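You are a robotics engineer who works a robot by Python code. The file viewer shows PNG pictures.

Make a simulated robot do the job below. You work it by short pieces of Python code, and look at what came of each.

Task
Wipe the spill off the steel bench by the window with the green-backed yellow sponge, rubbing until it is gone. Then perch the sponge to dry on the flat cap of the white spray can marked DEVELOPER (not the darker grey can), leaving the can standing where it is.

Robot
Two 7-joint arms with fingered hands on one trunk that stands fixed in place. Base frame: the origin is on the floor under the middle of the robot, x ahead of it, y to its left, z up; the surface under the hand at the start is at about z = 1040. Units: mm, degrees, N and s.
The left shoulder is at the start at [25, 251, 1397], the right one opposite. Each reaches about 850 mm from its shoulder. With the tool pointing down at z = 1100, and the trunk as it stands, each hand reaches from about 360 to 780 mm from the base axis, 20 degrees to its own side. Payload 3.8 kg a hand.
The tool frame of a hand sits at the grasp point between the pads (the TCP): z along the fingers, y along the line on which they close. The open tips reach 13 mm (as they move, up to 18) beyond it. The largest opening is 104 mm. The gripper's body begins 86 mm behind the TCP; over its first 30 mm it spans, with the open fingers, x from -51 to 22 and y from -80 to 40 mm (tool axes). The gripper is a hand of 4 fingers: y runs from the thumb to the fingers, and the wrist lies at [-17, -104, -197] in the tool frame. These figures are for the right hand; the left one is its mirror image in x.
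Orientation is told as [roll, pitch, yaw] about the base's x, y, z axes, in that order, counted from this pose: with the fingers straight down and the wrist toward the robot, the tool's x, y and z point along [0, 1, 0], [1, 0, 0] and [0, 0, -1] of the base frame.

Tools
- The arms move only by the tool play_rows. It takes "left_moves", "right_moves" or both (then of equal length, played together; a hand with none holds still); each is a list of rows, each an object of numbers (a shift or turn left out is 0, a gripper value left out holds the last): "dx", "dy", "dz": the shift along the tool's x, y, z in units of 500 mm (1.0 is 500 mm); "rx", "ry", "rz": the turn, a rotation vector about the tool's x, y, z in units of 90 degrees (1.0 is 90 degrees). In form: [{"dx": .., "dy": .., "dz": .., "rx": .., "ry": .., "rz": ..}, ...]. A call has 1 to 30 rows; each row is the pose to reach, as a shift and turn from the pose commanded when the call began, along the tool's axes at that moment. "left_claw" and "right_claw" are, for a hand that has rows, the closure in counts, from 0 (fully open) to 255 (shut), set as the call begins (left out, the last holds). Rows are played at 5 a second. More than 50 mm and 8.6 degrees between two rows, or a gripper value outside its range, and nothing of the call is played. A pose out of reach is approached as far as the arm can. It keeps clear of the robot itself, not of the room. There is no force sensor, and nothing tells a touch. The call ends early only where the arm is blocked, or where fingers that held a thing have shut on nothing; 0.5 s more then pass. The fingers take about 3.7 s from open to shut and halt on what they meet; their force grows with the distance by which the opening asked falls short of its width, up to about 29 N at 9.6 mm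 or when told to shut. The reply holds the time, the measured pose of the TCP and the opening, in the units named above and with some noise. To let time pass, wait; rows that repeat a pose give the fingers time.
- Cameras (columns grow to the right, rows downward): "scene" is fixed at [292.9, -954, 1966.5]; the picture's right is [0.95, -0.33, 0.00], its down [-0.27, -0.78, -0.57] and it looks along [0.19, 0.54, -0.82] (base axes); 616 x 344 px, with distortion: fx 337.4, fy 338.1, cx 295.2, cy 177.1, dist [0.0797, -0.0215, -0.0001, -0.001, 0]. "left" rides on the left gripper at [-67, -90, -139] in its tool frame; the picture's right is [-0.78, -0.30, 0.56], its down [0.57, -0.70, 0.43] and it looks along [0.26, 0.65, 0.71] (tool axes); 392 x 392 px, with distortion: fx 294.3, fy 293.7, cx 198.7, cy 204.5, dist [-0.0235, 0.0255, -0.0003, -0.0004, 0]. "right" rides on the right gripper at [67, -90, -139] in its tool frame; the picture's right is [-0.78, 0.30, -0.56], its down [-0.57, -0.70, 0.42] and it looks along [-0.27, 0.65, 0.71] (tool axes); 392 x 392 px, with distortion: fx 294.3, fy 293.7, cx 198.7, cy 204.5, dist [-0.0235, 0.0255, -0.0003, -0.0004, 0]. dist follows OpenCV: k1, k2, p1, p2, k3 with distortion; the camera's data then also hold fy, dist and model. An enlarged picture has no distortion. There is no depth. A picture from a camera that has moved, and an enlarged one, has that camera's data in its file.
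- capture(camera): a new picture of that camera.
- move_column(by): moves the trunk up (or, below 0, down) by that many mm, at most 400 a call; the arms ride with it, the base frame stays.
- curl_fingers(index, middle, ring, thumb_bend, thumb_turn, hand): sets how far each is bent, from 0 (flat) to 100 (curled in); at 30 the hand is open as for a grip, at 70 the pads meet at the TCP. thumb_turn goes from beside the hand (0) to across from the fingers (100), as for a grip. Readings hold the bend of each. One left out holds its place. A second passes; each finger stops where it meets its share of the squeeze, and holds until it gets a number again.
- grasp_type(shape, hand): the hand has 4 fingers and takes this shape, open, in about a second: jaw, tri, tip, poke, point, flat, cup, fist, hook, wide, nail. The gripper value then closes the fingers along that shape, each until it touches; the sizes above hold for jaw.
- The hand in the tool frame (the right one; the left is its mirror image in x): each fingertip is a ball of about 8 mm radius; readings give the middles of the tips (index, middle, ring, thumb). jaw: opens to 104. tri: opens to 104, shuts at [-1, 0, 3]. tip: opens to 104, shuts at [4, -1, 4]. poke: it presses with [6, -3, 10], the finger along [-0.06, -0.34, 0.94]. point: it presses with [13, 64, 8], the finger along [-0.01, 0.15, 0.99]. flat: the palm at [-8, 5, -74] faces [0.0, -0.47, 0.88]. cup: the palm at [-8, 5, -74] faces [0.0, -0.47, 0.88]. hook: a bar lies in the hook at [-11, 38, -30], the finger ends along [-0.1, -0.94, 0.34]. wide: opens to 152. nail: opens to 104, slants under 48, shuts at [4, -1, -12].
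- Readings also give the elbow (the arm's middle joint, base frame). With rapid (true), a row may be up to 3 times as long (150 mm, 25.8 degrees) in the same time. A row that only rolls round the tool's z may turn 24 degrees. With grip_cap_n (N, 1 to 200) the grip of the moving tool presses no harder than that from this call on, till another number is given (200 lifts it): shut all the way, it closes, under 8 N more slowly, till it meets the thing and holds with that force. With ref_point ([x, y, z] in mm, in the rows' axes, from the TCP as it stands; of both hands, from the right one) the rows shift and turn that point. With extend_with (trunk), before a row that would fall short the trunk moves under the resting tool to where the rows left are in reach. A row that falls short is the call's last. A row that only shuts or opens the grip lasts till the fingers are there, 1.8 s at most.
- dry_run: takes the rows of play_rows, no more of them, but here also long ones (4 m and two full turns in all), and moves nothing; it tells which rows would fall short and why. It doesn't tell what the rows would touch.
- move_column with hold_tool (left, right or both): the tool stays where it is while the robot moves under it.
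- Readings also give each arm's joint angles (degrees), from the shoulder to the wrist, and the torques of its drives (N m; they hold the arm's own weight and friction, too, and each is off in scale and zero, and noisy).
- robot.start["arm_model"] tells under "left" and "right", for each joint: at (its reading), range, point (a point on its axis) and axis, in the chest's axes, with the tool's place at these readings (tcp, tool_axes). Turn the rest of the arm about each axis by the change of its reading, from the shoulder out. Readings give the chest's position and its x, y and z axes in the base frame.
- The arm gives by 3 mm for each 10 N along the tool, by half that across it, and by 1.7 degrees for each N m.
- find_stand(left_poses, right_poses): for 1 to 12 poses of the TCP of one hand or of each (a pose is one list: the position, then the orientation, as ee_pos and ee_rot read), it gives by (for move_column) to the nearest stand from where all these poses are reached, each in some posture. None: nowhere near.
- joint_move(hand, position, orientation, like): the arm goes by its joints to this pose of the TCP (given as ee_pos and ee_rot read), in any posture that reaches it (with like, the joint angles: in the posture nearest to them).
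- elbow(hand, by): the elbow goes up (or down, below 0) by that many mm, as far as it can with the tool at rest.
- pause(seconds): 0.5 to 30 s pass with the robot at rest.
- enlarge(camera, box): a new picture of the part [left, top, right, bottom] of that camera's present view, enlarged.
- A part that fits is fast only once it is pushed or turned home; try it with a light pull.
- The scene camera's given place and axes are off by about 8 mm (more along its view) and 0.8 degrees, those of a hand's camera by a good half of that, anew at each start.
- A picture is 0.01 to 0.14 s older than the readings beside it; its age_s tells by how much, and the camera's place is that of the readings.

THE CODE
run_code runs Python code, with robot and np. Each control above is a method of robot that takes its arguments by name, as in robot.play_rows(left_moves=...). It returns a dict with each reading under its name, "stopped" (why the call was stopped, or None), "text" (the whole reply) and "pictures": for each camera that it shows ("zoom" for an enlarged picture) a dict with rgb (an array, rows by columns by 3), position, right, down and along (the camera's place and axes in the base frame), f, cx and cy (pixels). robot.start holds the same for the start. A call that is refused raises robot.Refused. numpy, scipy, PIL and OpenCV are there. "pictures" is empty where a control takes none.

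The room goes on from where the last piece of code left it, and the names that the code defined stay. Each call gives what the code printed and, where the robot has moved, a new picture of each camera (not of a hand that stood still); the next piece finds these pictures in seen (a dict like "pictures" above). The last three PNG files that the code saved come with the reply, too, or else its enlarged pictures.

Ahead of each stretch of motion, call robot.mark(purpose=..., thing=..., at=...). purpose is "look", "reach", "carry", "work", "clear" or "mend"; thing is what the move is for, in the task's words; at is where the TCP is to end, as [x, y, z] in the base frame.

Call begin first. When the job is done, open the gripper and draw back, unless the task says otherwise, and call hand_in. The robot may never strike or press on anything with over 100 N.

Request:
begin()

```text
The code runs in /workdir/runs/start0.
clock: 0.0
left_ee_pos: [360.9, -58.8, 1376.2]
left_ee_rot: [-0.1, 0.2, 0.1]
left_width: 103.6
left_shape: jaw
left_bend: [30.0, 30.0, 30.0, 30.0, 98.0]
left_fingertips: [[-12.5, 59.1, 3.0], [11.7, 59.8, 3.8], [34.5, 60.1, 0.4], [0.2, -59.8, 1.6]]
left_joint angles: [122.3, 6.2, -84.5, 108.7, 86.4, -96.4, 102.2]
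left_joint torques: [13.14, 2.65, 6.46, -2.13, -0.68, 0.0, 0.1]
left_elbow: [298.3, 258.7, 1570.1]
right_ee_pos: [336.4, -390.2, 1410.8]
right_ee_rot: [-0.1, 0.0, 0.1]
right_width: 103.7
right_shape: jaw
right_bend: [30.0, 30.0, 30.0, 30.0, 98.0]
right_fingertips: [[11.5, 58.5, 2.4], [-11.1, 60.1, 4.5], [-35.0, 59.5, 0.0], [0.4, -59.8, 1.0]]
right_joint angles: [84.0, 85.0, -34.8, 126.5, 94.1, -101.4, 40.0]
right_joint torques: [5.92, 1.25, 5.18, -2.07, -0.4, 0.71, 0.01]
right_elbow: [72.1, -570.2, 1420.3]
trunk travel left (down, up): [-547.0, 209.0]
chest position: [7.9, -2.5, 1396.9]
chest axes: [[0.9999, 0.0002, -0.0148], [-0.0002, 1.0, 0.0016], [0.0148, -0.0016, 0.9999]]
at 0 s; pictures: scene, right, left
```

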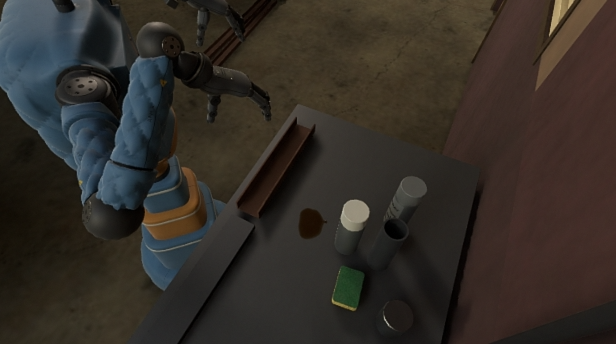

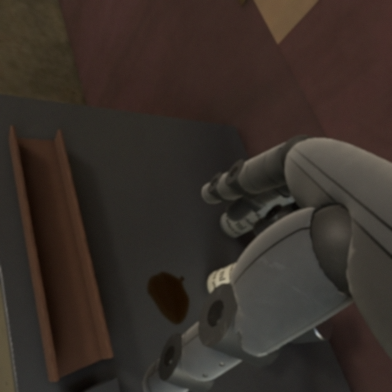

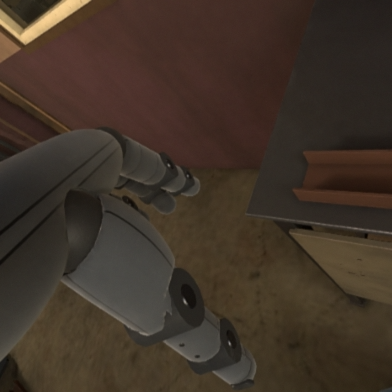

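```python
import numpy as np, cv2, json
from PIL import Image
S=robot.start
print(S.keys())
for k,v in S['pictures'].items():
    print(k,{a:b for a,b in v.items() if a!='rgb'})
print(json.dumps(S['arm_model'],default=lambda o:np.array(o).tolist()))
Z={}
for n,b in dict(a=[280,160,450,344],b=[320,255,380,320],c=[285,190,385,265]).items():
    r=robot.enlarge(camera='scene',box=b)
    Z[n]=r['pictures']['zoom']
    print(n,Z[n]['rgb'].shape,{a:b for a,b in Z[n].items() if a!='rgb'})
```

```text
dict_keys(['stopped', 'text', 'clock', 'left_ee_pos', 'left_ee_rot', 'left_width', 'left_shape', 'left_bend', 'left_fingertips', 'left_joint angles', 'left_joint torques', 'left_elbow', 'right_ee_pos', 'right_ee_rot', 'right_width', 'right_shape', 'right_bend', 'right_fingertips', 'right_joint angles', 'right_joint torques', 'right_elbow', 'trunk travel left (down, up)', 'chest position', 'chest axes', 'pictures', 'arm_model'])
scene {'position': array([ 292.9, -954. , 1966.5]), 'right': array([ 0.9453, -0.3261,  0.    ]), 'down': array([-0.2676, -0.7758, -0.5714]), 'along': array([ 0.1864,  0.5402, -0.8206]), 'f': 337.4, 'cx': 295.2, 'cy': 177.1, 'fy': 338.1, 'dist': array([ 0.0797, -0.0215, -0.0001, -0.001 ,  0.    ]), 'model': 'radial', 'age_s': 0.03}
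right {'position': array([ 247.3, -322.5, 1551. ]), 'right': array([ 0.2979, -0.7749,  0.5575]), 'down': array([-0.7012, -0.5739, -0.423 ]), 'along': array([ 0.6477, -0.265 , -0.7143]), 'f': 294.3, 'cx': 198.7, 'cy': 204.5, 'fy': 293.7, 'dist': array([-0.0235,  0.0255, -0.0003, -0.0004,  0.    ]), 'model': 'radial', 'age_s': 0.043}
left {'position': array([ 272.3, -125.1, 1516.7]), 'right': array([-0.2952, -0.7759, -0.5574]), 'down': array([-0.7024,  0.5718, -0.4239]), 'along': array([ 0.6476,  0.2664, -0.7138]), 'f': 294.3, 'cx': 198.7, 'cy': 204.5, 'fy': 293.7, 'dist': array([-0.0235,  0.0255, -0.0003, -0.0004,  0.    ]), 'model': 'radial', 'age_s': 0.027}
{"left": {"at": [122.28, 6.23, -84.48, 108.74, 86.37, -96.39, 102.17], "range": [[-66.0, 170.0], [-23.0, 147.0], [-147.0, 147.0], [2.0, 144.0], [-164.0, 164.0], [-115.0, 115.0], [-172.0, 172.0]], "point": [[17.1, 183.8, 0.5], [17.1, 252.8, 0.4], [98.3, 263.4, 51.9], [288.9, 258.8, 176.3], [290.7, 159.9, 188.9], [243.7, -36.8, 181.2], [277.5, -36.8, 137.8]], "axis": [[0.0, -1.0, 0.0016], [-0.5358, 0.0013, 0.8443], [-0.8393, -0.1094, -0.5325], [0.5422, -0.097, -0.8347], [0.2321, 0.9719, 0.0378], [-0.7716, 0.2077, -0.6012], [-0.6143, 0.0016, 0.789]], "slides": [false, false, false, false, false, false, false], "tcp": [351.2, -54.0, -13.6], "tool_axes": [[-0.0016, 1.0, -0.0032], [0.9999, 0.0017, 0.0158], [0.0158, -0.0032, -0.9999]]}, "right": {"at": [83.98, 85.03, -34.79, 126.48, 94.05, -101.37, 40.01], "range": [[-66.0, 170.0], [-23.0, 147.0], [-147.0, 147.0], [2.0, 144.0], [-164.0, 164.0], [-115.0, 115.0], [-172.0, 172.0]], "point": [[17.1, -179.5, 1.1], [17.1, -248.5, 1.2], [25.4, -344.8, 0.5], [64.1, -568.2, 21.3], [122.4, -530.7, 92.9], [217.8, -402.6, 217.2], [251.6, -402.7, 173.8]], "axis": [[0.0, -1.0, 0.0016], [-0.1027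, -0.0015, -0.9947], [0.0862, -0.9963, -0.0074], [-0.7552, -0.0701, 0.6518], [0.4713, 0.633, 0.6142], [0.5079, -0.7641, 0.3978], [0.614, -0.0028, -0.7893]], "slides": [false, false, false, false, false, false, false], "tcp": [325.3, -386.5, 22.2], "tool_axes": [[-0.0006, 1.0, -0.004], [0.9999, 0.0007, 0.0154], [0.0154, -0.004, -0.9999]]}}
a (346, 616, 3) {'position': array([ 292.9, -954. , 1966.5]), 'right': array([ 0.9453, -0.3261,  0.    ]), 'down': array([-0.2676, -0.7758, -0.5714]), 'along': array([ 0.1864,  0.5402, -0.8206]), 'f': 647.1, 'cx': 176.1, 'cy': 32.5, 'age_s': 0.03}
b (346, 616, 3) {'position': array([ 292.9, -954. , 1966.5]), 'right': array([ 0.9453, -0.3261,  0.    ]), 'down': array([-0.2676, -0.7758, -0.5714]), 'along': array([ 0.1864,  0.5402, -0.8206]), 'f': 1837.7, 'cx': 12.2, 'cy': -420.1, 'age_s': 0.03}
c (346, 616, 3) {'position': array([ 292.9, -954. , 1966.5]), 'right': array([ 0.9453, -0.3261,  0.    ]), 'down': array([-0.2676, -0.7758, -0.5714]), 'along': array([ 0.1864,  0.5402, -0.8206]), 'f': 1570.1, 'cx': 123.7, 'cy': -59.5, 'age_s': 0.03}
at 0 s; pictures: 002_zoom.png, 003_zoom.png, 004_zoom.png
```

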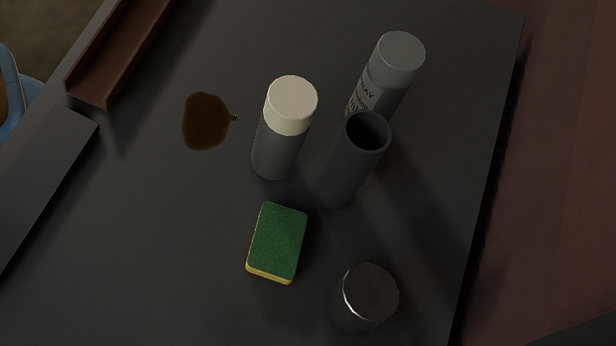

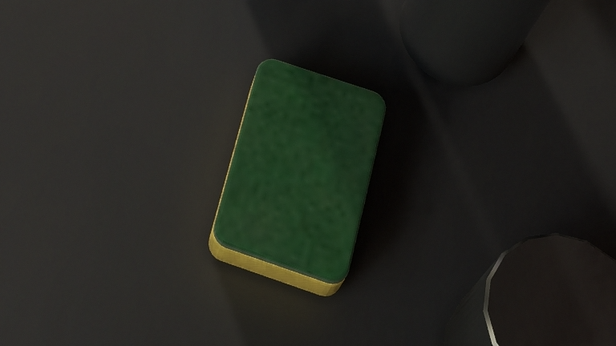

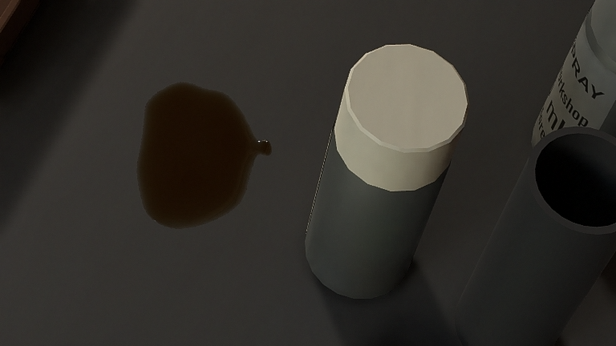

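```python
for n,c,b in [('d','right',[130,240,260,370]),('e','right',[0,90,200,392]),('f','scene',[220,95,350,240])]:
    r=robot.enlarge(camera=c,box=b)
    Z[n]=r['pictures']['zoom']
    print(n,Z[n]['rgb'].shape,{a:b for a,b in Z[n].items() if a!='rgb'})
```

```text
d (392, 392, 3) {'position': array([ 247.3, -322.5, 1551. ]), 'right': array([ 0.2979, -0.7749,  0.5575]), 'down': array([-0.7012, -0.5739, -0.423 ]), 'along': array([ 0.6477, -0.265 , -0.7143]), 'f': 879.1, 'cx': 206.7, 'cy': -106.5, 'age_s': 0.043}
e (392, 392, 3) {'position': array([ 247.3, -322.5, 1551. ]), 'right': array([ 0.2979, -0.7749,  0.5575]), 'down': array([-0.7012, -0.5739, -0.423 ]), 'along': array([ 0.6477, -0.265 , -0.7143]), 'f': 379.2, 'cx': 265.7, 'cy': 148.3, 'age_s': 0.043}
f (346, 616, 3) {'position': array([ 292.9, -954. , 1966.5]), 'right': array([ 0.9453, -0.3261,  0.    ]), 'down': array([-0.2676, -0.7758, -0.5714]), 'along': array([ 0.1864,  0.5402, -0.8206]), 'f': 811.3, 'cx': 332.1, 'cy': 195.9, 'age_s': 0.03}
at 0 s; pictures: 005_zoom.png, 006_zoom.png, 007_zoom.png
```

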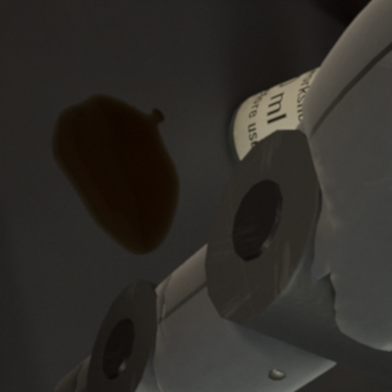

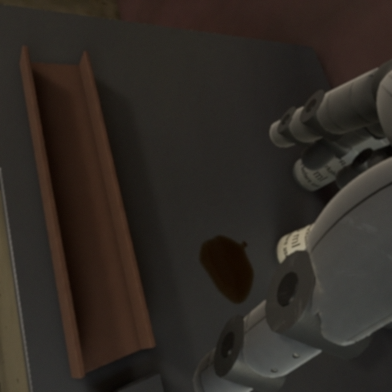

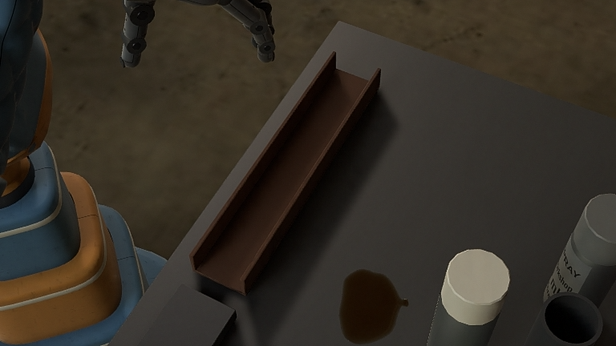

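```python
def ray(P,u,v):
    fy=P.get('fy',P['f'])
    if 'dist' in P:
        K=np.array([[P['f'],0,P['cx']],[0,fy,P['cy']],[0,0,1.]])
        x,y=cv2.undistortPoints(np.array([[[u,v]]],float),K,np.array(P['dist']))[0,0]
    else:
        x,y=(u-P['cx'])/P['f'],(v-P['cy'])/fy
    d=x*np.array(P['right'])+y*np.array(P['down'])+np.array(P['along'])
    return np.array(P['position'],float),d/np.linalg.norm(d)
def atz(P,u,v,z):
    o,d=ray(P,u,v); return o+d*(z-o[2])/d[2]
def tri(*obs):
    A=np.zeros((3,3));b=np.zeros(3);rs=[]
    for P,u,v in obs:
        o,d=ray(P,u,v);M=np.eye(3)-np.outer(d,d);A+=M;b+=M@o;rs.append((o,M))
    p=np.linalg.solve(A,b)
    return p.round(1),[round(float(np.linalg.norm(M@(p-o))),1) for o,M in rs]
def proj(P,p):
    q=np.array(p,float)-P['position']
    c=np.array([q@P['right'],q@P['down'],q@P['along']])
    fy=P.get('fy',P['f'])
    K=np.array([[P['f'],0,P['cx']],[0,fy,P['cy']],[0,0,1.]])
    return cv2.projectPoints(c[None],np.zeros(3),np.zeros(3),K,np.array(P.get('dist',np.zeros(5)),float))[0][0,0]
P0=S['pictures']
print('drop',tri((Z['c'],264,147),(Z['d'],158,116)))
print('ch1',tri((Z['f'],333,52),(Z['e'],24,47)))
print('ch2',tri((Z['f'],379,69),(Z['e'],85,53)))
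print('ch3',tri((Z['f'],191,256),(Z['e'],74,376)))
print('ch4',tri((Z['f'],243,279),(Z['e'],153,347)))
print('corner',tri((Z['f'],339,21),(P0['left'],246,213)))
for z in (1040,):
    print('spill',[atz(Z['c'],u,v,z).round() for u,v in [(185,83),(150,100),(138,170),(148,212),(180,227),(225,213),(245,185),(256,150),(272,147),(240,110),(220,93)]])
    print('spill R',[atz(Z['d'],u,v,z).round() for u,v in [(100,95),(60,112),(53,150),(90,215),(140,254),(170,230),(179,185),(158,116)]])
    print('bench',[atz(P0['scene'],u,v,z).round() for u,v in [(298,104),(480,168),(443,343),(130,343)]])
for z in (1065,1070,1075):
    c=np.array([atz(Z['b'],u,v,z) for u,v in [(261,55),(389,96),(343,287),(211,243)]])
    print(z,c.round(),c.mean(0),[np.linalg.norm(c[i]-c[i-1]).round(1) for i in range(4)])
print('sp bottom',atz(Z['b'],218,261,1040),atz(Z['b'],322,296,1040))
for z in (1200,1220,1240,1260):
    c=np.array([atz(Z['c'],u,v,z) for u,v in [(346,95),(468,100),(405,44),(410,150)]])
    print(z,c.round(),c.mean(0))
print('can base',[atz(Z['c'],u,v,1040).round() for u,v in [(305,245),(313,275),(335,293),(360,299),(390,291),(412,265)]])
print('can base R',[atz(Z['d'],u,v,1040).round() for u,v in [(250,96),(238,108),(233,135),(240,160)]])
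```

```text
drop (array([ 525.5, -538.4, 1047.5]), [9.3, 9.3])
ch1 (array([ 574.6, -128.3, 1080.2]), [9.0, 9.0])
ch2 (array([ 628.4, -181.8, 1077. ]), [9.7, 9.7])
ch3 (array([ 285.4, -403.3, 1083.9]), [9.7, 9.7])
ch4 (array([ 337.7, -461.6, 1091.1]), [10.3, 10.3])
corner (array([ 618.2,  -29.8, 1044. ]), [8.6, 8.6])
spill [array([ 504., -469., 1040.]), array([ 477., -473., 1040.]), array([ 453., -520., 1040.]), array([ 449., -550., 1040.]), array([ 465., -566., 1040.]), array([ 495., -567., 1040.]), array([ 515., -552., 1040.]), array([ 531., -531., 1040.]), array([ 542., -533., 1040.]), array([ 532., -500., 1040.]), array([ 524., -484., 1040.])]
spill R [array([ 509., -498., 1040.]), array([ 485., -478., 1040.]), array([ 461., -485., 1040.]), array([ 438., -524., 1040.]), array([ 433., -565., 1040.]), array([ 456., -579., 1040.]), array([ 485., -575., 1040.]), array([ 519., -543., 1040.])]
bench [array([ 628.,  -18., 1040.]), array([1099., -511., 1040.]), array([ 684., -928., 1040.]), array([ -37., -677., 1040.])]
1065 [[ 521. -679. 1065.]
 [ 573. -719. 1065.]
 [ 513. -795. 1065.]
 [ 462. -756. 1065.]] [ 517.1486546  -737.51915333 1065.        ] [np.float64(97.8), np.float64(65.9), np.float64(97.4), np.float64(64.2)]
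1070 [[ 520. -680. 1070.]
 [ 572. -721. 1070.]
 [ 511. -796. 1070.]
 [ 461. -758. 1070.]] [ 515.90490166 -738.71982358 1070.        ] [np.float64(97.3), np.float64(65.5), np.float64(96.8), np.float64(63.9)]
1075 [[ 519. -682. 1075.]
 [ 570. -722. 1075.]
 [ 510. -797. 1075.]
 [ 460. -759. 1075.]] [ 514.66114872 -739.92049384 1075.        ] [np.float64(96.7), np.float64(65.1), np.float64(96.3), np.float64(63.5)]
sp bottom [ 466.18079228 -760.01839681 1040.        ] [ 507.35669638 -791.55318988 1040.        ]
1200 [[ 550. -589. 1200.]
 [ 613. -614. 1200.]
 [ 595. -569. 1200.]
 [ 569. -632. 1200.]] [ 581.58333572 -600.93947281 1200.        ]
1220 [[ 543. -598. 1220.]
 [ 604. -623. 1220.]
 [ 587. -579. 1220.]
 [ 562. -640. 1220.]] [ 574.05082859 -610.1517501  1220.        ]
1240 [[ 536. -608. 1240.]
 [ 596. -632. 1240.]
 [ 579. -589. 1240.]
 [ 555. -648. 1240.]] [ 566.51832146 -619.36402739 1240.        ]
1260 [[ 530. -617. 1260.]
 [ 588. -641. 1260.]
 [ 571. -600. 1260.]
 [ 547. -657. 1260.]] [ 558.98581433 -628.57630468 1260.        ]
can base [array([ 535., -604., 1040.]), array([ 532., -624., 1040.]), array([ 540., -639., 1040.]), array([ 554., -648., 1040.]), array([ 573., -649., 1040.]), array([ 594., -638., 1040.])]
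can base R [array([ 574., -606., 1040.]), array([ 559., -600., 1040.]), array([ 539., -602., 1040.]), array([ 525., -614., 1040.])]
at 0 s; pictures: none, as the robot has not moved
```

```python
from scipy.spatial.transform import Rotation as Rot
R0=np.array([[0,1,0],[1,0,0],[0,0,-1.]]).T
def Rof(rpy): return Rot.from_euler('xyz',rpy,degrees=True).as_matrix()@R0
def tips(r,h):
    return np.array(r[h+'_ee_pos'])+np.array(r[h+'_fingertips'])@Rof(r[h+'_ee_rot']).T
def show(P,name,pts=(),s=2,gain=1.0,gamma=0.7):
    im=(255*np.clip(P['rgb']/255.*gain,0,1)**gamma).astype(np.uint8)
    im=cv2.resize(im,None,fx=s,fy=s,interpolation=cv2.INTER_CUBIC)
    for p in pts:
        u,v=proj(P,p); cv2.circle(im,(int(round((u+.5)*s-.5)),int(round((v+.5)*s-.5))),2,(255,0,0),-1)
    Image.fromarray(im).save(name)
for n,c,b in [('g','scene',[185,70,285,130]),('h','right',[185,160,275,250]),('i','scene',[130,0,290,130])]:
    r=robot.enlarge(camera=c,box=b)
    Z[n]=r['pictures']['zoom']
    pts=list(tips(S,'right'))+list(tips(S,'left'))
    show(Z[n],n+'.png',pts if c=='scene' else pts[:4])
    print(n,[proj(Z[n],p).round(1) for p in pts])
print(r['text'])
```

```text
g [array([427.1, 231.3]), array([446.7, 272.4]), array([460.9, 306.4]), array([138.4, 319. ]), array([ 321. , -138.1]), array([ 311.4, -163.8]), array([ 300.7, -194.6]), array([  79.5, -108.5])]
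h [array([107.3, 127.6]), array([202.9, 203.5]), array([320.4, 272.9]), array([-104.9,  915.2]), array([-1735.6, -1213.3]), array([-1938.8, -1365.6]), array([-2169.3, -1565. ]), array([-3969.4, -1417.2])]
i [array([428.8, 291.4]), array([438. , 310.6]), array([444.6, 326.5]), array([293.7, 332.4]), array([379.2, 118.5]), array([374.6, 106.4]), array([369.6,  92. ]), array([266.1, 132.3])]
2.72 times; it has an f, cx and cy of its own
at 0 s; pictures: g.png, h.png, i.png
```

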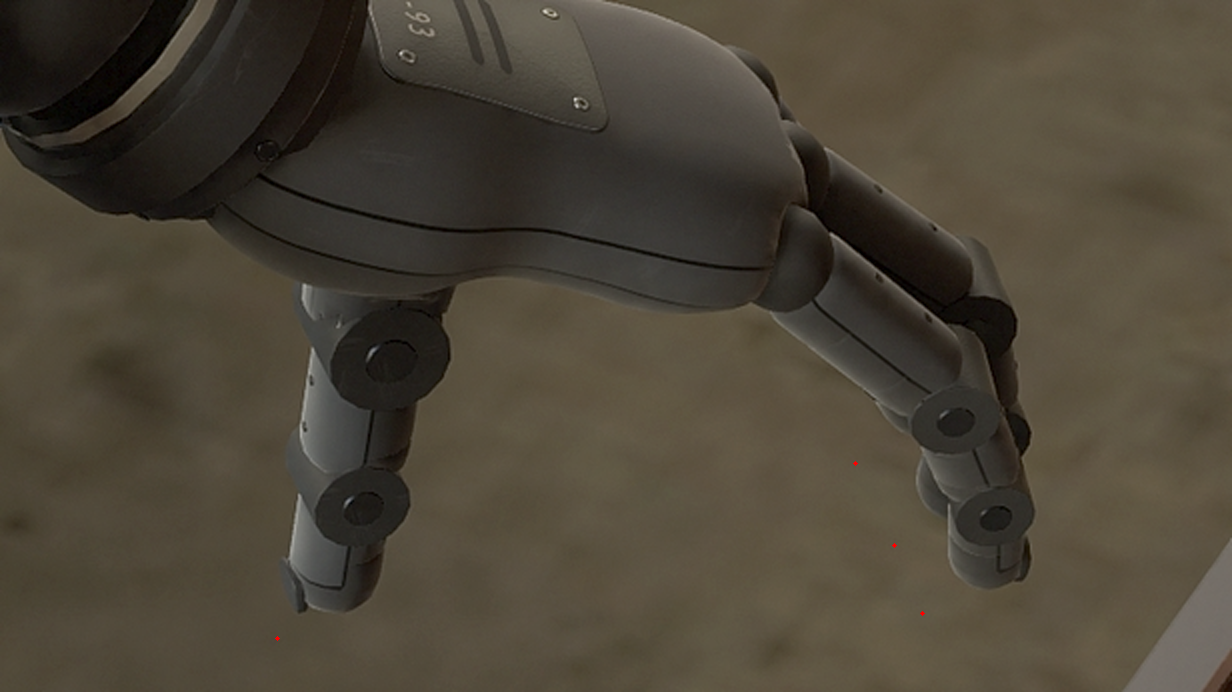

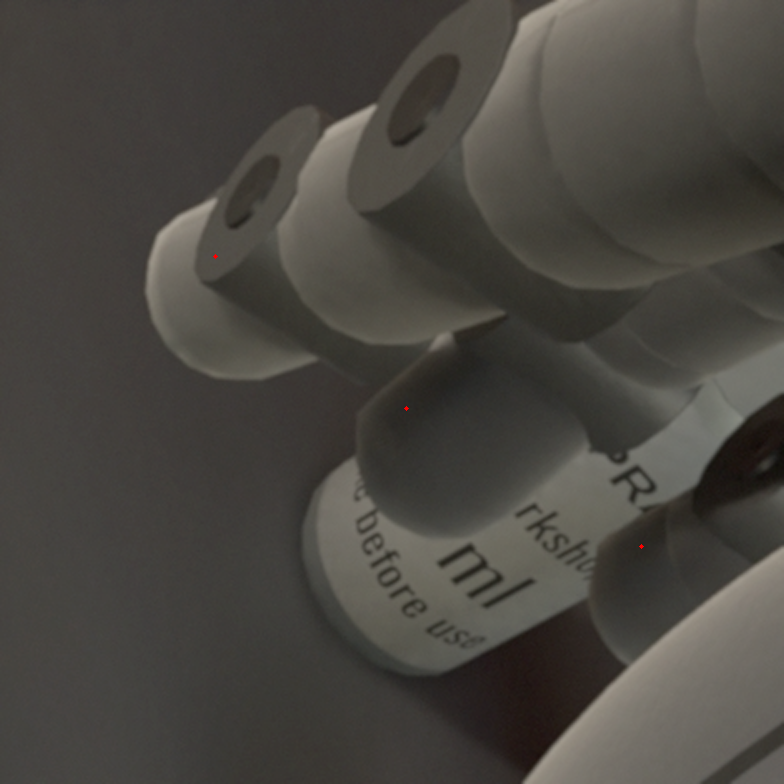

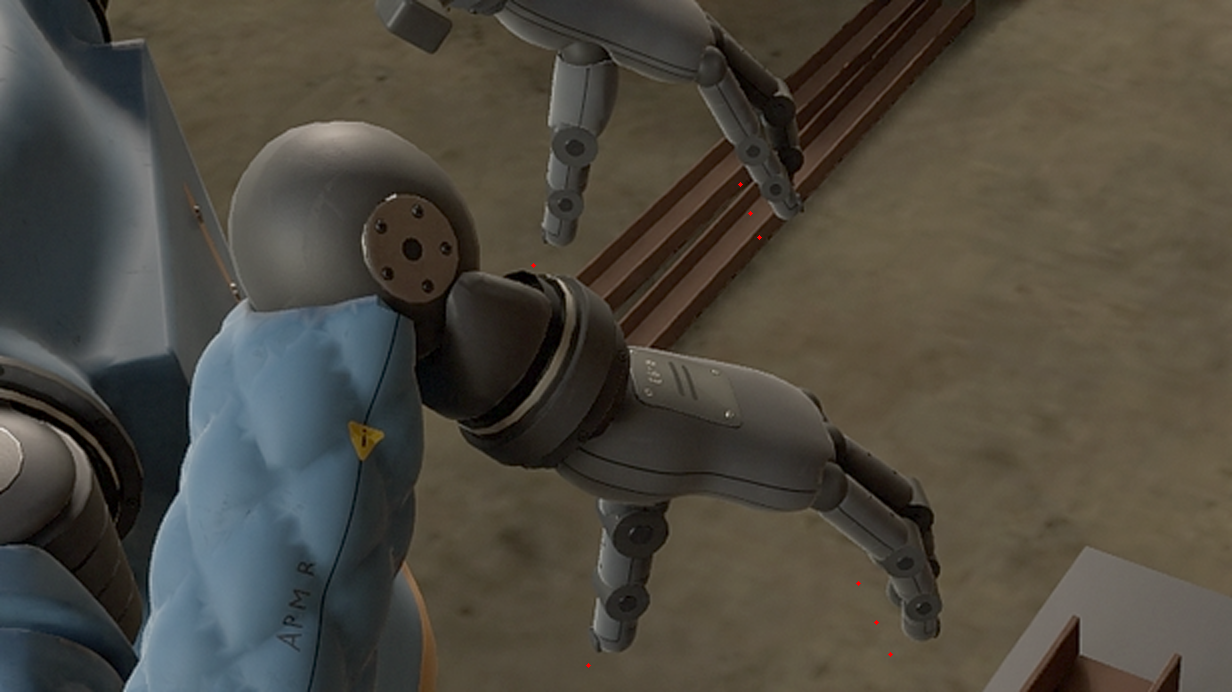

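```python
from scipy.optimize import least_squares
for n in 'abcfgi': Z[n]['cam']='scene'
for n in 'deh': Z[n]['cam']='right'
for c in P0: P0[c]['cam']=c
CAL={c:np.zeros(6) for c in ('scene','right','left')}
def cor(P,cal=None):
    x=(cal or CAL)[P['cam']]
    R=np.array([P['right'],P['down'],P['along']]).T
    Q=dict(P); Q['position']=P['position']+R@x[:3]
    R2=R@Rot.from_rotvec(np.radians(x[3:])).as_matrix()
    Q['right'],Q['down'],Q['along']=R2.T
    return Q
nomR=np.array([[12,59,3],[-11.3,60,4],[-35,60,0],[0,-60,1]]);nomL=nomR*[-1,1,1]
tR=np.array(S['right_ee_pos'])+nomR@Rof(S['right_ee_rot']).T
tL=np.array(S['left_ee_pos'])+nomL@Rof(S['left_ee_rot']).T
known=[(Z['g'],169,286,tR[3],1.2),(Z['g'],493.5,276,tR[2],1.2),(Z['i'],279.5,115,tL[3],1.5),(Z['i'],393,102.5,tL[0],1.5),
 (Z['h'],117.5,145,tR[0],1.),(Z['h'],223.5,223.5,tR[1],1.),(Z['h'],336,295,tR[2],1.2)]
tracks={'drop':[(Z['c'],264,147),(Z['d'],158,116)],
'ch1':[(Z['f'],333,52),(Z['e'],24,47),(P0['left'],292,189)],
'ch2':[(Z['f'],379,69),(Z['e'],85,53),(P0['left'],303,152)],
'ch3':[(Z['f'],191,256),(Z['e'],74,376)],
'ch4':[(Z['f'],243,279),(Z['e'],153,347)],
'corner':[(Z['f'],339,21),(P0['left'],246,213)]}
onbench=['drop','corner']
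def BA():
    names=list(tracks)
    x0=np.concatenate([CAL['scene'],CAL['right'],CAL['left'],[1040]]+[tri(*tracks[n])[0] for n in names])
    def res(x):
        cal=dict(scene=x[:6],right=x[6:12],left=x[12:18]);zb=x[18]
        r=list(x[:6]/[5,5,8,.5,.5,.5])+list(x[6:12]/[3,3,4,.3,.3,.3])+list(x[12:18]/[3,3,4,.3,.3,.3])+[(zb-1040)/4]
        def e(P,u,v,p,s):
            Q=cor(P,cal);o,d=ray(Q,u,v);q=p-o;q=q-d*(q@d);return list(q/s)
        for P,u,v,p,s in known: r+=e(P,u,v,p,s)
        for i,n in enumerate(names):
            p=x[19+3*i:22+3*i]
            for P,u,v in tracks[n]: r+=e(P,u,v,p,np.hypot(0.8,np.linalg.norm(p-P['position'])/P['f']))
            if n in onbench: r.append((p[2]-zb)/.5)
        return np.array(r)
    s=least_squares(res,x0);x=s.x
    CAL.update(scene=x[:6],right=x[6:12],left=x[12:18])
    print('cost',s.cost,'zb',x[18],{k:v.round(2) for k,v in CAL.items()})
    for n in names: print(n,tri(*[(cor(P),u,v) for P,u,v in tracks[n]]))
    return x[18]
np.set_printoptions(suppress=True,linewidth=150)
zb=BA()
def layout():
    A,B,C,D=[cor(Z[k]) for k in 'abcd']
    print('spill',np.array([atz(C,u,v,zb)[:2].round() for u,v in [(185,83),(150,100),(138,170),(148,212),(180,227),(225,213),(245,185),(256,150),(272,147),(240,110),(220,93)]]).tolist())
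    print('spill R',np.array([atz(D,u,v,zb)[:2].round() for u,v in [(100,95),(60,112),(53,150),(90,215),(140,254),(170,230),(179,185),(158,116)]]).tolist())
    for z in (25,30,35):
        c=np.array([atz(B,u,v,zb+z) for u,v in [(261,55),(389,96),(343,287),(211,243)]])
        print(z,c[:,:2].round().tolist(),c.mean(0),[np.linalg.norm(c[i]-c[i-1]).round(1) for i in range(4)])
    print('sp bottom',atz(B,218,261,zb),atz(B,322,296,zb))
    for z in (180,190,200,210):
        c=np.array([atz(C,u,v,zb+z) for u,v in [(346,95),(468,100),(405,44),(410,150)]])
        print('cap',z,c.mean(0).round(1),np.linalg.norm(c[0]-c[1]))
    print('can base',[atz(C,u,v,zb)[:2].round().tolist() for u,v in [(305,245),(313,275),(335,293),(360,299),(390,291),(412,265)]])
    print('can base R',[atz(D,u,v,zb)[:2].round().tolist() for u,v in [(250,96),(238,108),(233,135),(240,160)]])
    print('pipe base',atz(A,335,192,zb),[atz(A,368,131,zb+z).round() for z in (150,180,200,220)])
    print('grey',[atz(A,402,50,zb+z).round() for z in (180,200,220,240)])
    print('round',atz(A,353,310,zb),[atz(A,371,292,zb+z).round() for z in (60,80,100)])
    print('flat bar',[atz(A,u,v,zb+15).round() for u,v in [(56,104),(99,124),(0,275)]])
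layout()
```

```text
cost 7.4702799308591405 zb 1039.6912508300657 {'scene': array([-7.88,  4.02,  1.55, -0.5 , -0.22, -0.62]), 'right': array([-1.98, -3.08,  3.48,  0.03, -0.07, -0.28]), 'left': array([ 2.26,  1.31, -1.28, -0.12,  0.22,  0.06])}
drop (array([ 522.3, -539.6, 1039.4]), [0.2, 0.2])
ch1 (array([ 563.2, -133.2, 1080.2]), [1.8, 1.4, 0.7])
ch2 (array([ 616.5, -186. , 1077.9]), [0.7, 0.2, 0.5])
ch3 (array([ 280.5, -405. , 1066.6]), [0.4, 0.4])
ch4 (array([ 333.8, -464.2, 1077.7]), [0.8, 0.8])
corner (array([ 604.8,  -35.6, 1040.7]), [0.1, 0.1])
spill [[489.0, -479.0], [463.0, -484.0], [439.0, -530.0], [435.0, -560.0], [451.0, -576.0], [481.0, -576.0], [501.0, -561.0], [516.0, -540.0], [527.0, -542.0], [517.0, -509.0], [509.0, -493.0]]
spill R [[512.0, -495.0], [487.0, -475.0], [464.0, -482.0], [441.0, -521.0], [436.0, -562.0], [459.0, -576.0], [488.0, -572.0], [522.0, -539.0]]
25 [[509.0, -686.0], [561.0, -726.0], [502.0, -802.0], [450.0, -764.0]] [ 505.31529252 -744.44094921 1064.69125083] [np.float64(97.0), np.float64(65.5), np.float64(96.6), np.float64(63.9)]
30 [[507.0, -688.0], [559.0, -727.0], [500.0, -803.0], [449.0, -765.0]] [ 504.08704606 -745.6058719  1069.69125083] [np.float64(96.4), np.float64(65.1), np.float64(96.0), np.float64(63.6)]
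35 [[506.0, -689.0], [558.0, -728.0], [499.0, -804.0], [448.0, -766.0]] [ 502.8587996  -746.77079459 1074.69125083] [np.float64(95.9), np.float64(64.7), np.float64(95.5), np.float64(63.2)]
sp bottom [ 454.9674164  -767.50800484 1039.69125083] [ 496.33110866 -798.36731735 1039.69125083]
cap 180 [ 559.7 -616.7 1219.7] 65.31242803157106
cap 190 [ 556.  -621.2 1229.7] 64.43367566199521
cap 200 [ 552.3 -625.8 1239.7] 63.55492329241937
cap 210 [ 548.6 -630.3 1249.7] 62.67617092284342
can base [[522.0, -612.0], [519.0, -632.0], [527.0, -647.0], [540.0, -656.0], [560.0, -657.0], [580.0, -645.0]]
can base R [[577.0, -602.0], [563.0, -596.0], [542.0, -599.0], [528.0, -610.0]]
pipe base [ 619.59352785 -701.0582187  1039.69125083] [array([ 643., -681., 1190.]), array([ 630., -691., 1220.]), array([ 620., -698., 1240.]), array([ 611., -705., 1260.])]
grey [array([ 731., -597., 1220.]), array([ 719., -607., 1240.]), array([ 707., -616., 1260.]), array([ 695., -626., 1280.])]
round [ 569.29248104 -856.74221372 1039.69125083] [array([ 582., -851., 1100.]), array([ 575., -853., 1120.]), array([ 569., -856., 1140.])]
flat bar [array([ 260., -436., 1055.]), array([ 316., -491., 1055.]), array([ 132., -668., 1055.])]
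at 0 s; pictures: none, as the robot has not moved
```

```python
from scipy.spatial.transform import Slerp
cmd={'p':np.array(S['right_ee_pos'],float),'R':Rof([0,0,0])}
def rows_of(poses):
    out=[]
    for p,R in poses:
        d=cmd['R'].T@(np.array(p)-cmd['p'])/500
        w=Rot.from_matrix(cmd['R'].T@R).as_rotvec(degrees=True)/90
        out.append(dict(zip(['dx','dy','dz','rx','ry','rz'],map(float,[*d,*w]))))
    return out
for yw in (45,20,-45):
    poses=[([420,-570,1370],Rof([0,0,-19])),([506,-742,1290],Rof([0,0,-37.5])),([506,-742,1067],Rof([0,0,-37.5])),([506,-742,1100],Rof([0,0,-37.5])),([420,-660,1100],Rof([0,0,(yw-37.5)/2])),([430,-575,1067],Rof([0,0,yw])),([520,-485,1067],Rof([0,0,yw])),([470,-530,1300],Rof([0,0,yw])),([551,-627,1300],Rof([0,0,yw])),([551,-627,1270],Rof([0,0,yw]))]
    r=robot.dry_run(right_moves=rows_of(poses)); print(yw,r['text'])
for n,c,b in [('j','scene',[355,285,435,344]),('k','scene',[345,165,445,280])]:
    r=robot.enlarge(camera=c,box=b)
    Z[n]=r['pictures']['zoom'];Z[n]['cam']=c
    show(Z[n],n+'.png',gain=1.6)
show(Z['b'],'b.png',gain=1.3)
```

```text
45 right hand would fall short: row 9, 10 (row 9: the arm is stretched; short by 39.0 mm and 0.0 degrees; no clear posture reaches the last pose from here; it does with the tool turned by [-21.0, -21.0, 0.0] degrees about the base axes; with extend_with the robot looks for a place from which the rows are in reach)
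right fingertips at the last pose, as now bent (base frame): [[583.0, -576.0, 1269.0], [600.0, -592.0, 1268.0], [616.0, -609.0, 1272.0], [507.0, -669.0, 1272.0]]
20 every row is in reach
right fingertips at the last pose, as now bent (base frame): [[601.0, -595.0, 1269.0], [610.0, -616.0, 1268.0], [617.0, -639.0, 1272.0], [493.0, -647.0, 1271.0]]
-45 every row is in reach
right fingertips at the last pose, as now bent (base frame): [[600.0, -660.0, 1269.0], [584.0, -677.0, 1268.0], [566.0, -693.0, 1273.0], [507.0, -584.0, 1271.0]]
at 0 s; pictures: scene, j.png, k.png, b.png
```

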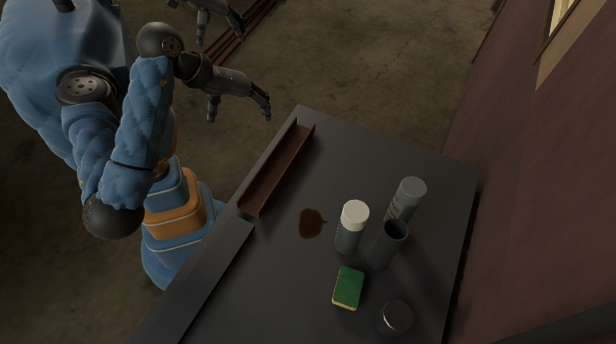

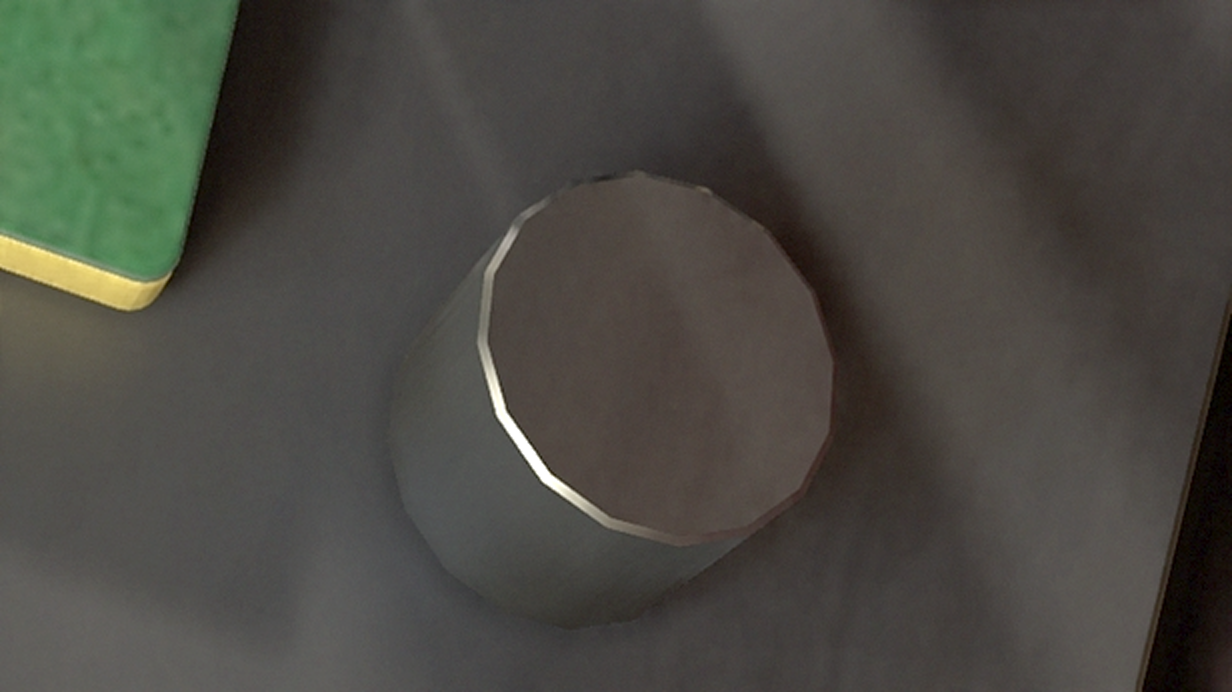

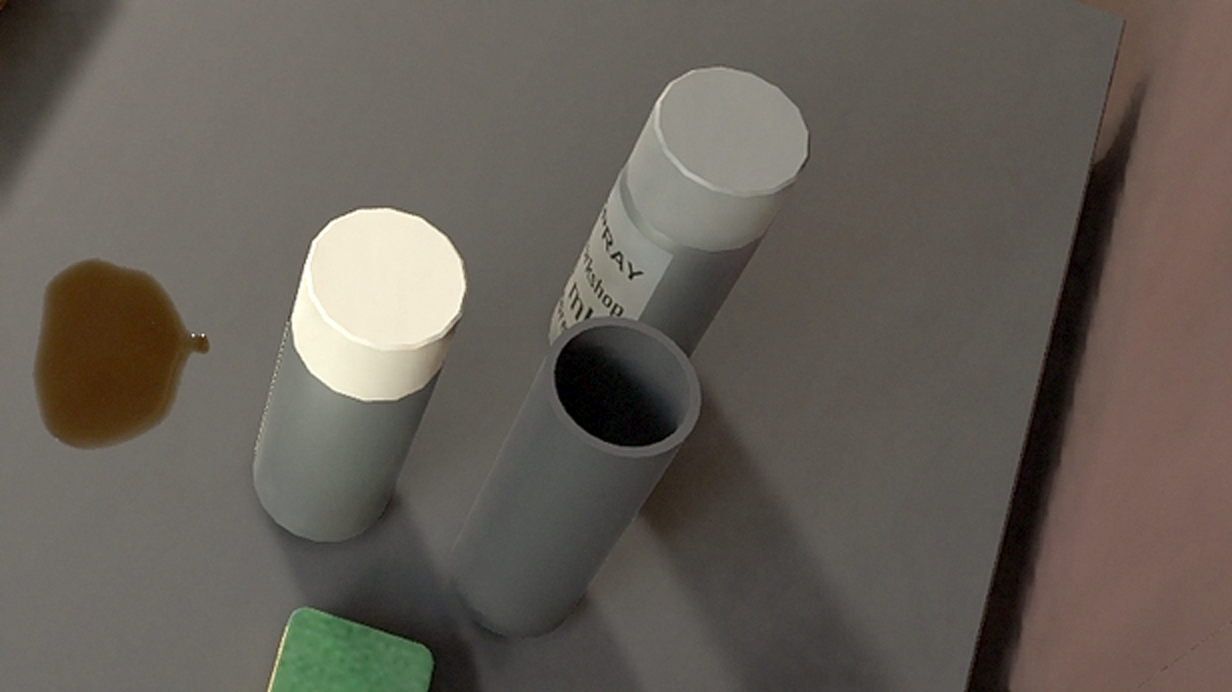

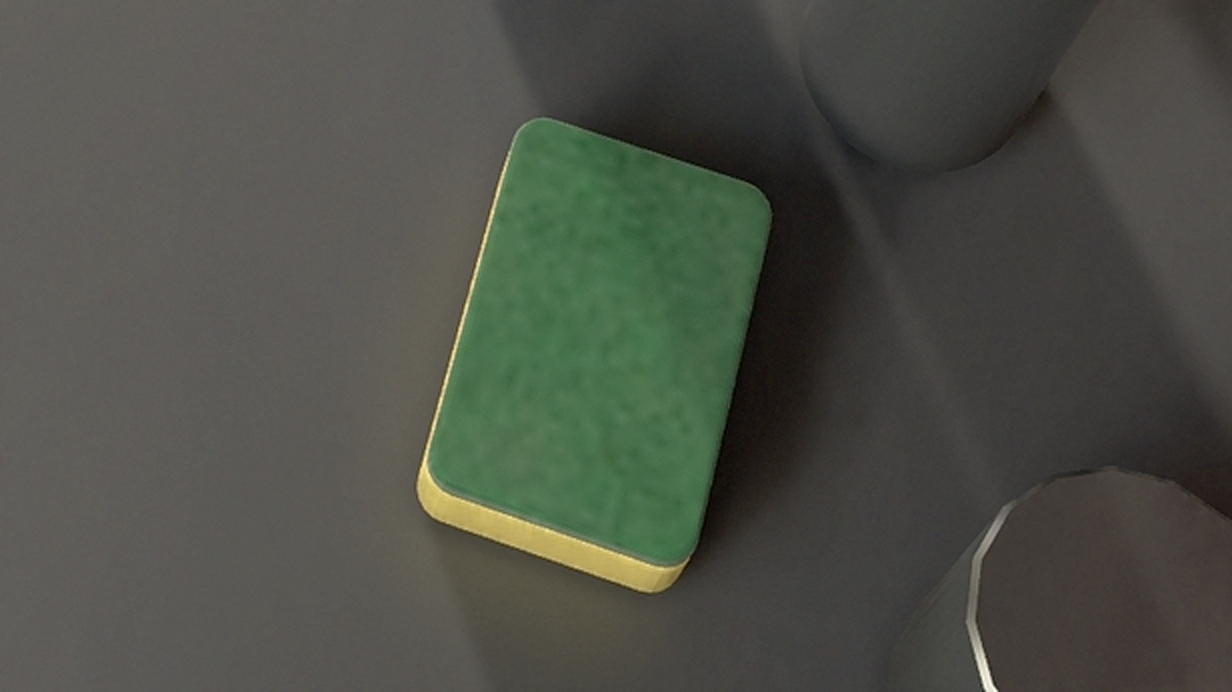

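```python
from scipy.interpolate import PchipInterpolator
def path(wps,step=35,astep=6.5,ease=True):
    # wps: [x,y,z,roll,pitch,yaw]; smooth path from the commanded pose
    e0=Rot.from_matrix(cmd['R']@R0.T).as_euler('xyz',degrees=True)
    W=np.array([[*cmd['p'],*e0]]+[list(w) for w in wps],float)
    d=np.diff(W,axis=0);L=np.maximum(np.linalg.norm(d[:,:3],axis=1)/step,np.linalg.norm(d[:,3:],axis=1)/astep)
    s=np.r_[0,np.cumsum(L)];f=PchipInterpolator(s,W)
    n=int(np.ceil(s[-1]))+(2 if ease else 0)
    w=np.ones(n)
    if ease:
        w[0]=w[-1]=.35
        if n>4: w[1]=w[-2]=.75
    t=np.cumsum(w)/w.sum()*s[-1]
    return [(q[:3],Rof(q[3:])) for q in f(t)]
LOG=[]
def play(poses,**k):
    r=robot.play_rows(right_moves=rows_of(poses),**k)
    if r['stopped'] is None: cmd.update(p=np.array(poses[-1][0],float),R=poses[-1][1])
    else: print('STOPPED',r['text'])
    for c,P in r['pictures'].items(): P['cam']=c
    LOG.append(r)
    print('t',r['clock'],'cmd',cmd['p'].round(1),{k[6:]:r[k] for k in r if k.startswith('right_')},r['chest position'])
    return r
def zoom(n,c,b,pts=(),gain=1.2):
    Z[n]=robot.enlarge(camera=c,box=[int(x) for x in b])['pictures']['zoom'];Z[n]['cam']=c
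    show(cor(Z[n]),n+'.png',pts,gain=gain);return Z[n]
robot.mark(purpose='reach',thing='green-backed yellow sponge',at=[506,-742,1067])
r=play(path([[395,-580,1310,0,0,-28]]),right_claw=45)
print(r['text'][:300])
P1=r['pictures']
show(cor(P1['right']),'r1.png',[[551,-627,1243],[503.5,-746,1072]],gain=1.2)
```

```text
t 3.0 cmd [ 395. -580. 1310.] {'ee_pos': [393.8, -578.2, 1313.2], 'ee_rot': [0.0, 0.0, -27.6], 'width': 84.7, 'shape': 'jaw', 'bend': [37.0, 38.0, 37.0, 37.0, 98.0], 'fingertips': [[11.0, 51.0, 4.6], [-11.2, 49.7, 4.1], [-34.3, 51.8, 0.1], [-0.2, -51.8, 3.4]], 'joint angles': [67.9, 99.0, -49.4, 108.6, 75.9, -76.8, 39.2], 'joint torques': [5.15, 5.57, 7.6, -0.62, -0.44, 0.7, 0.05], 'elbow': [7.1, -571.9, 1427.3]} [7.7, -2.8, 1396.9]
clock: 3.0
left_ee_pos: [360.7, -58.6, 1376.1]
left_ee_rot: [-0.1, 0.2, 0.1]
left_width: 103.6
left_shape: jaw
left_bend: [30.0, 30.0, 30.0, 30.0, 98.0]
left_fingertips: [[-12.5, 59.1, 3.0], [11.7, 59.8, 3.8], [34.5, 60.1, 0.4], [0.2, -59.8, 1.6]]
left_joint angles: [122.3, 6.3, -84.5, 108.8, 86.4, 
Traceback (most recent call last):
  File "code7", line 32, in <module>
    show(cor(P1['right']),'r1.png',[[551,-627,1243],[503.5,-746,1072]],gain=1.2)
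             ~~^^^^^^^^^
KeyError: 'right'
at 3 s; pictures: scene, right
```

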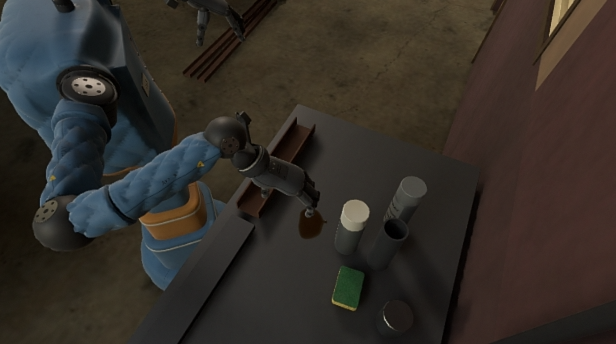

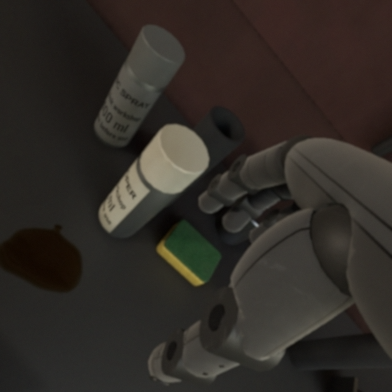

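```python
P1=dict(seen)
for c in P1:P1[c]['cam']=c
print({k:v for k,v in P1['right'].items() if k!='rgb'})
zoom('l','right',[90,115,220,245],[[551,-627,1243]])
zoom('m','right',[145,205,235,295],[[503.5,-746,1072]])
zoom('n','right',[0,205,100,305],[[522.3,-539.6,1039.4]])
rc=robot.capture(camera='right');print(rc.keys())
```

```text
{'position': array([ 345.8, -475.8, 1453.2]), 'right': array([-0.0973, -0.8243,  0.5577]), 'down': array([-0.8867, -0.1827, -0.4248]), 'along': array([ 0.452 , -0.5359, -0.7131]), 'f': 294.3, 'cx': 198.7, 'cy': 204.5, 'fy': 293.7, 'dist': array([-0.0235,  0.0255, -0.0003, -0.0004,  0.    ]), 'model': 'radial', 'age_s': 0.048, 'cam': 'right'}
dict_keys(['stopped', 'text', 'taken', 'pictures'])
at 3 s; pictures: l.png, m.png, n.png
```

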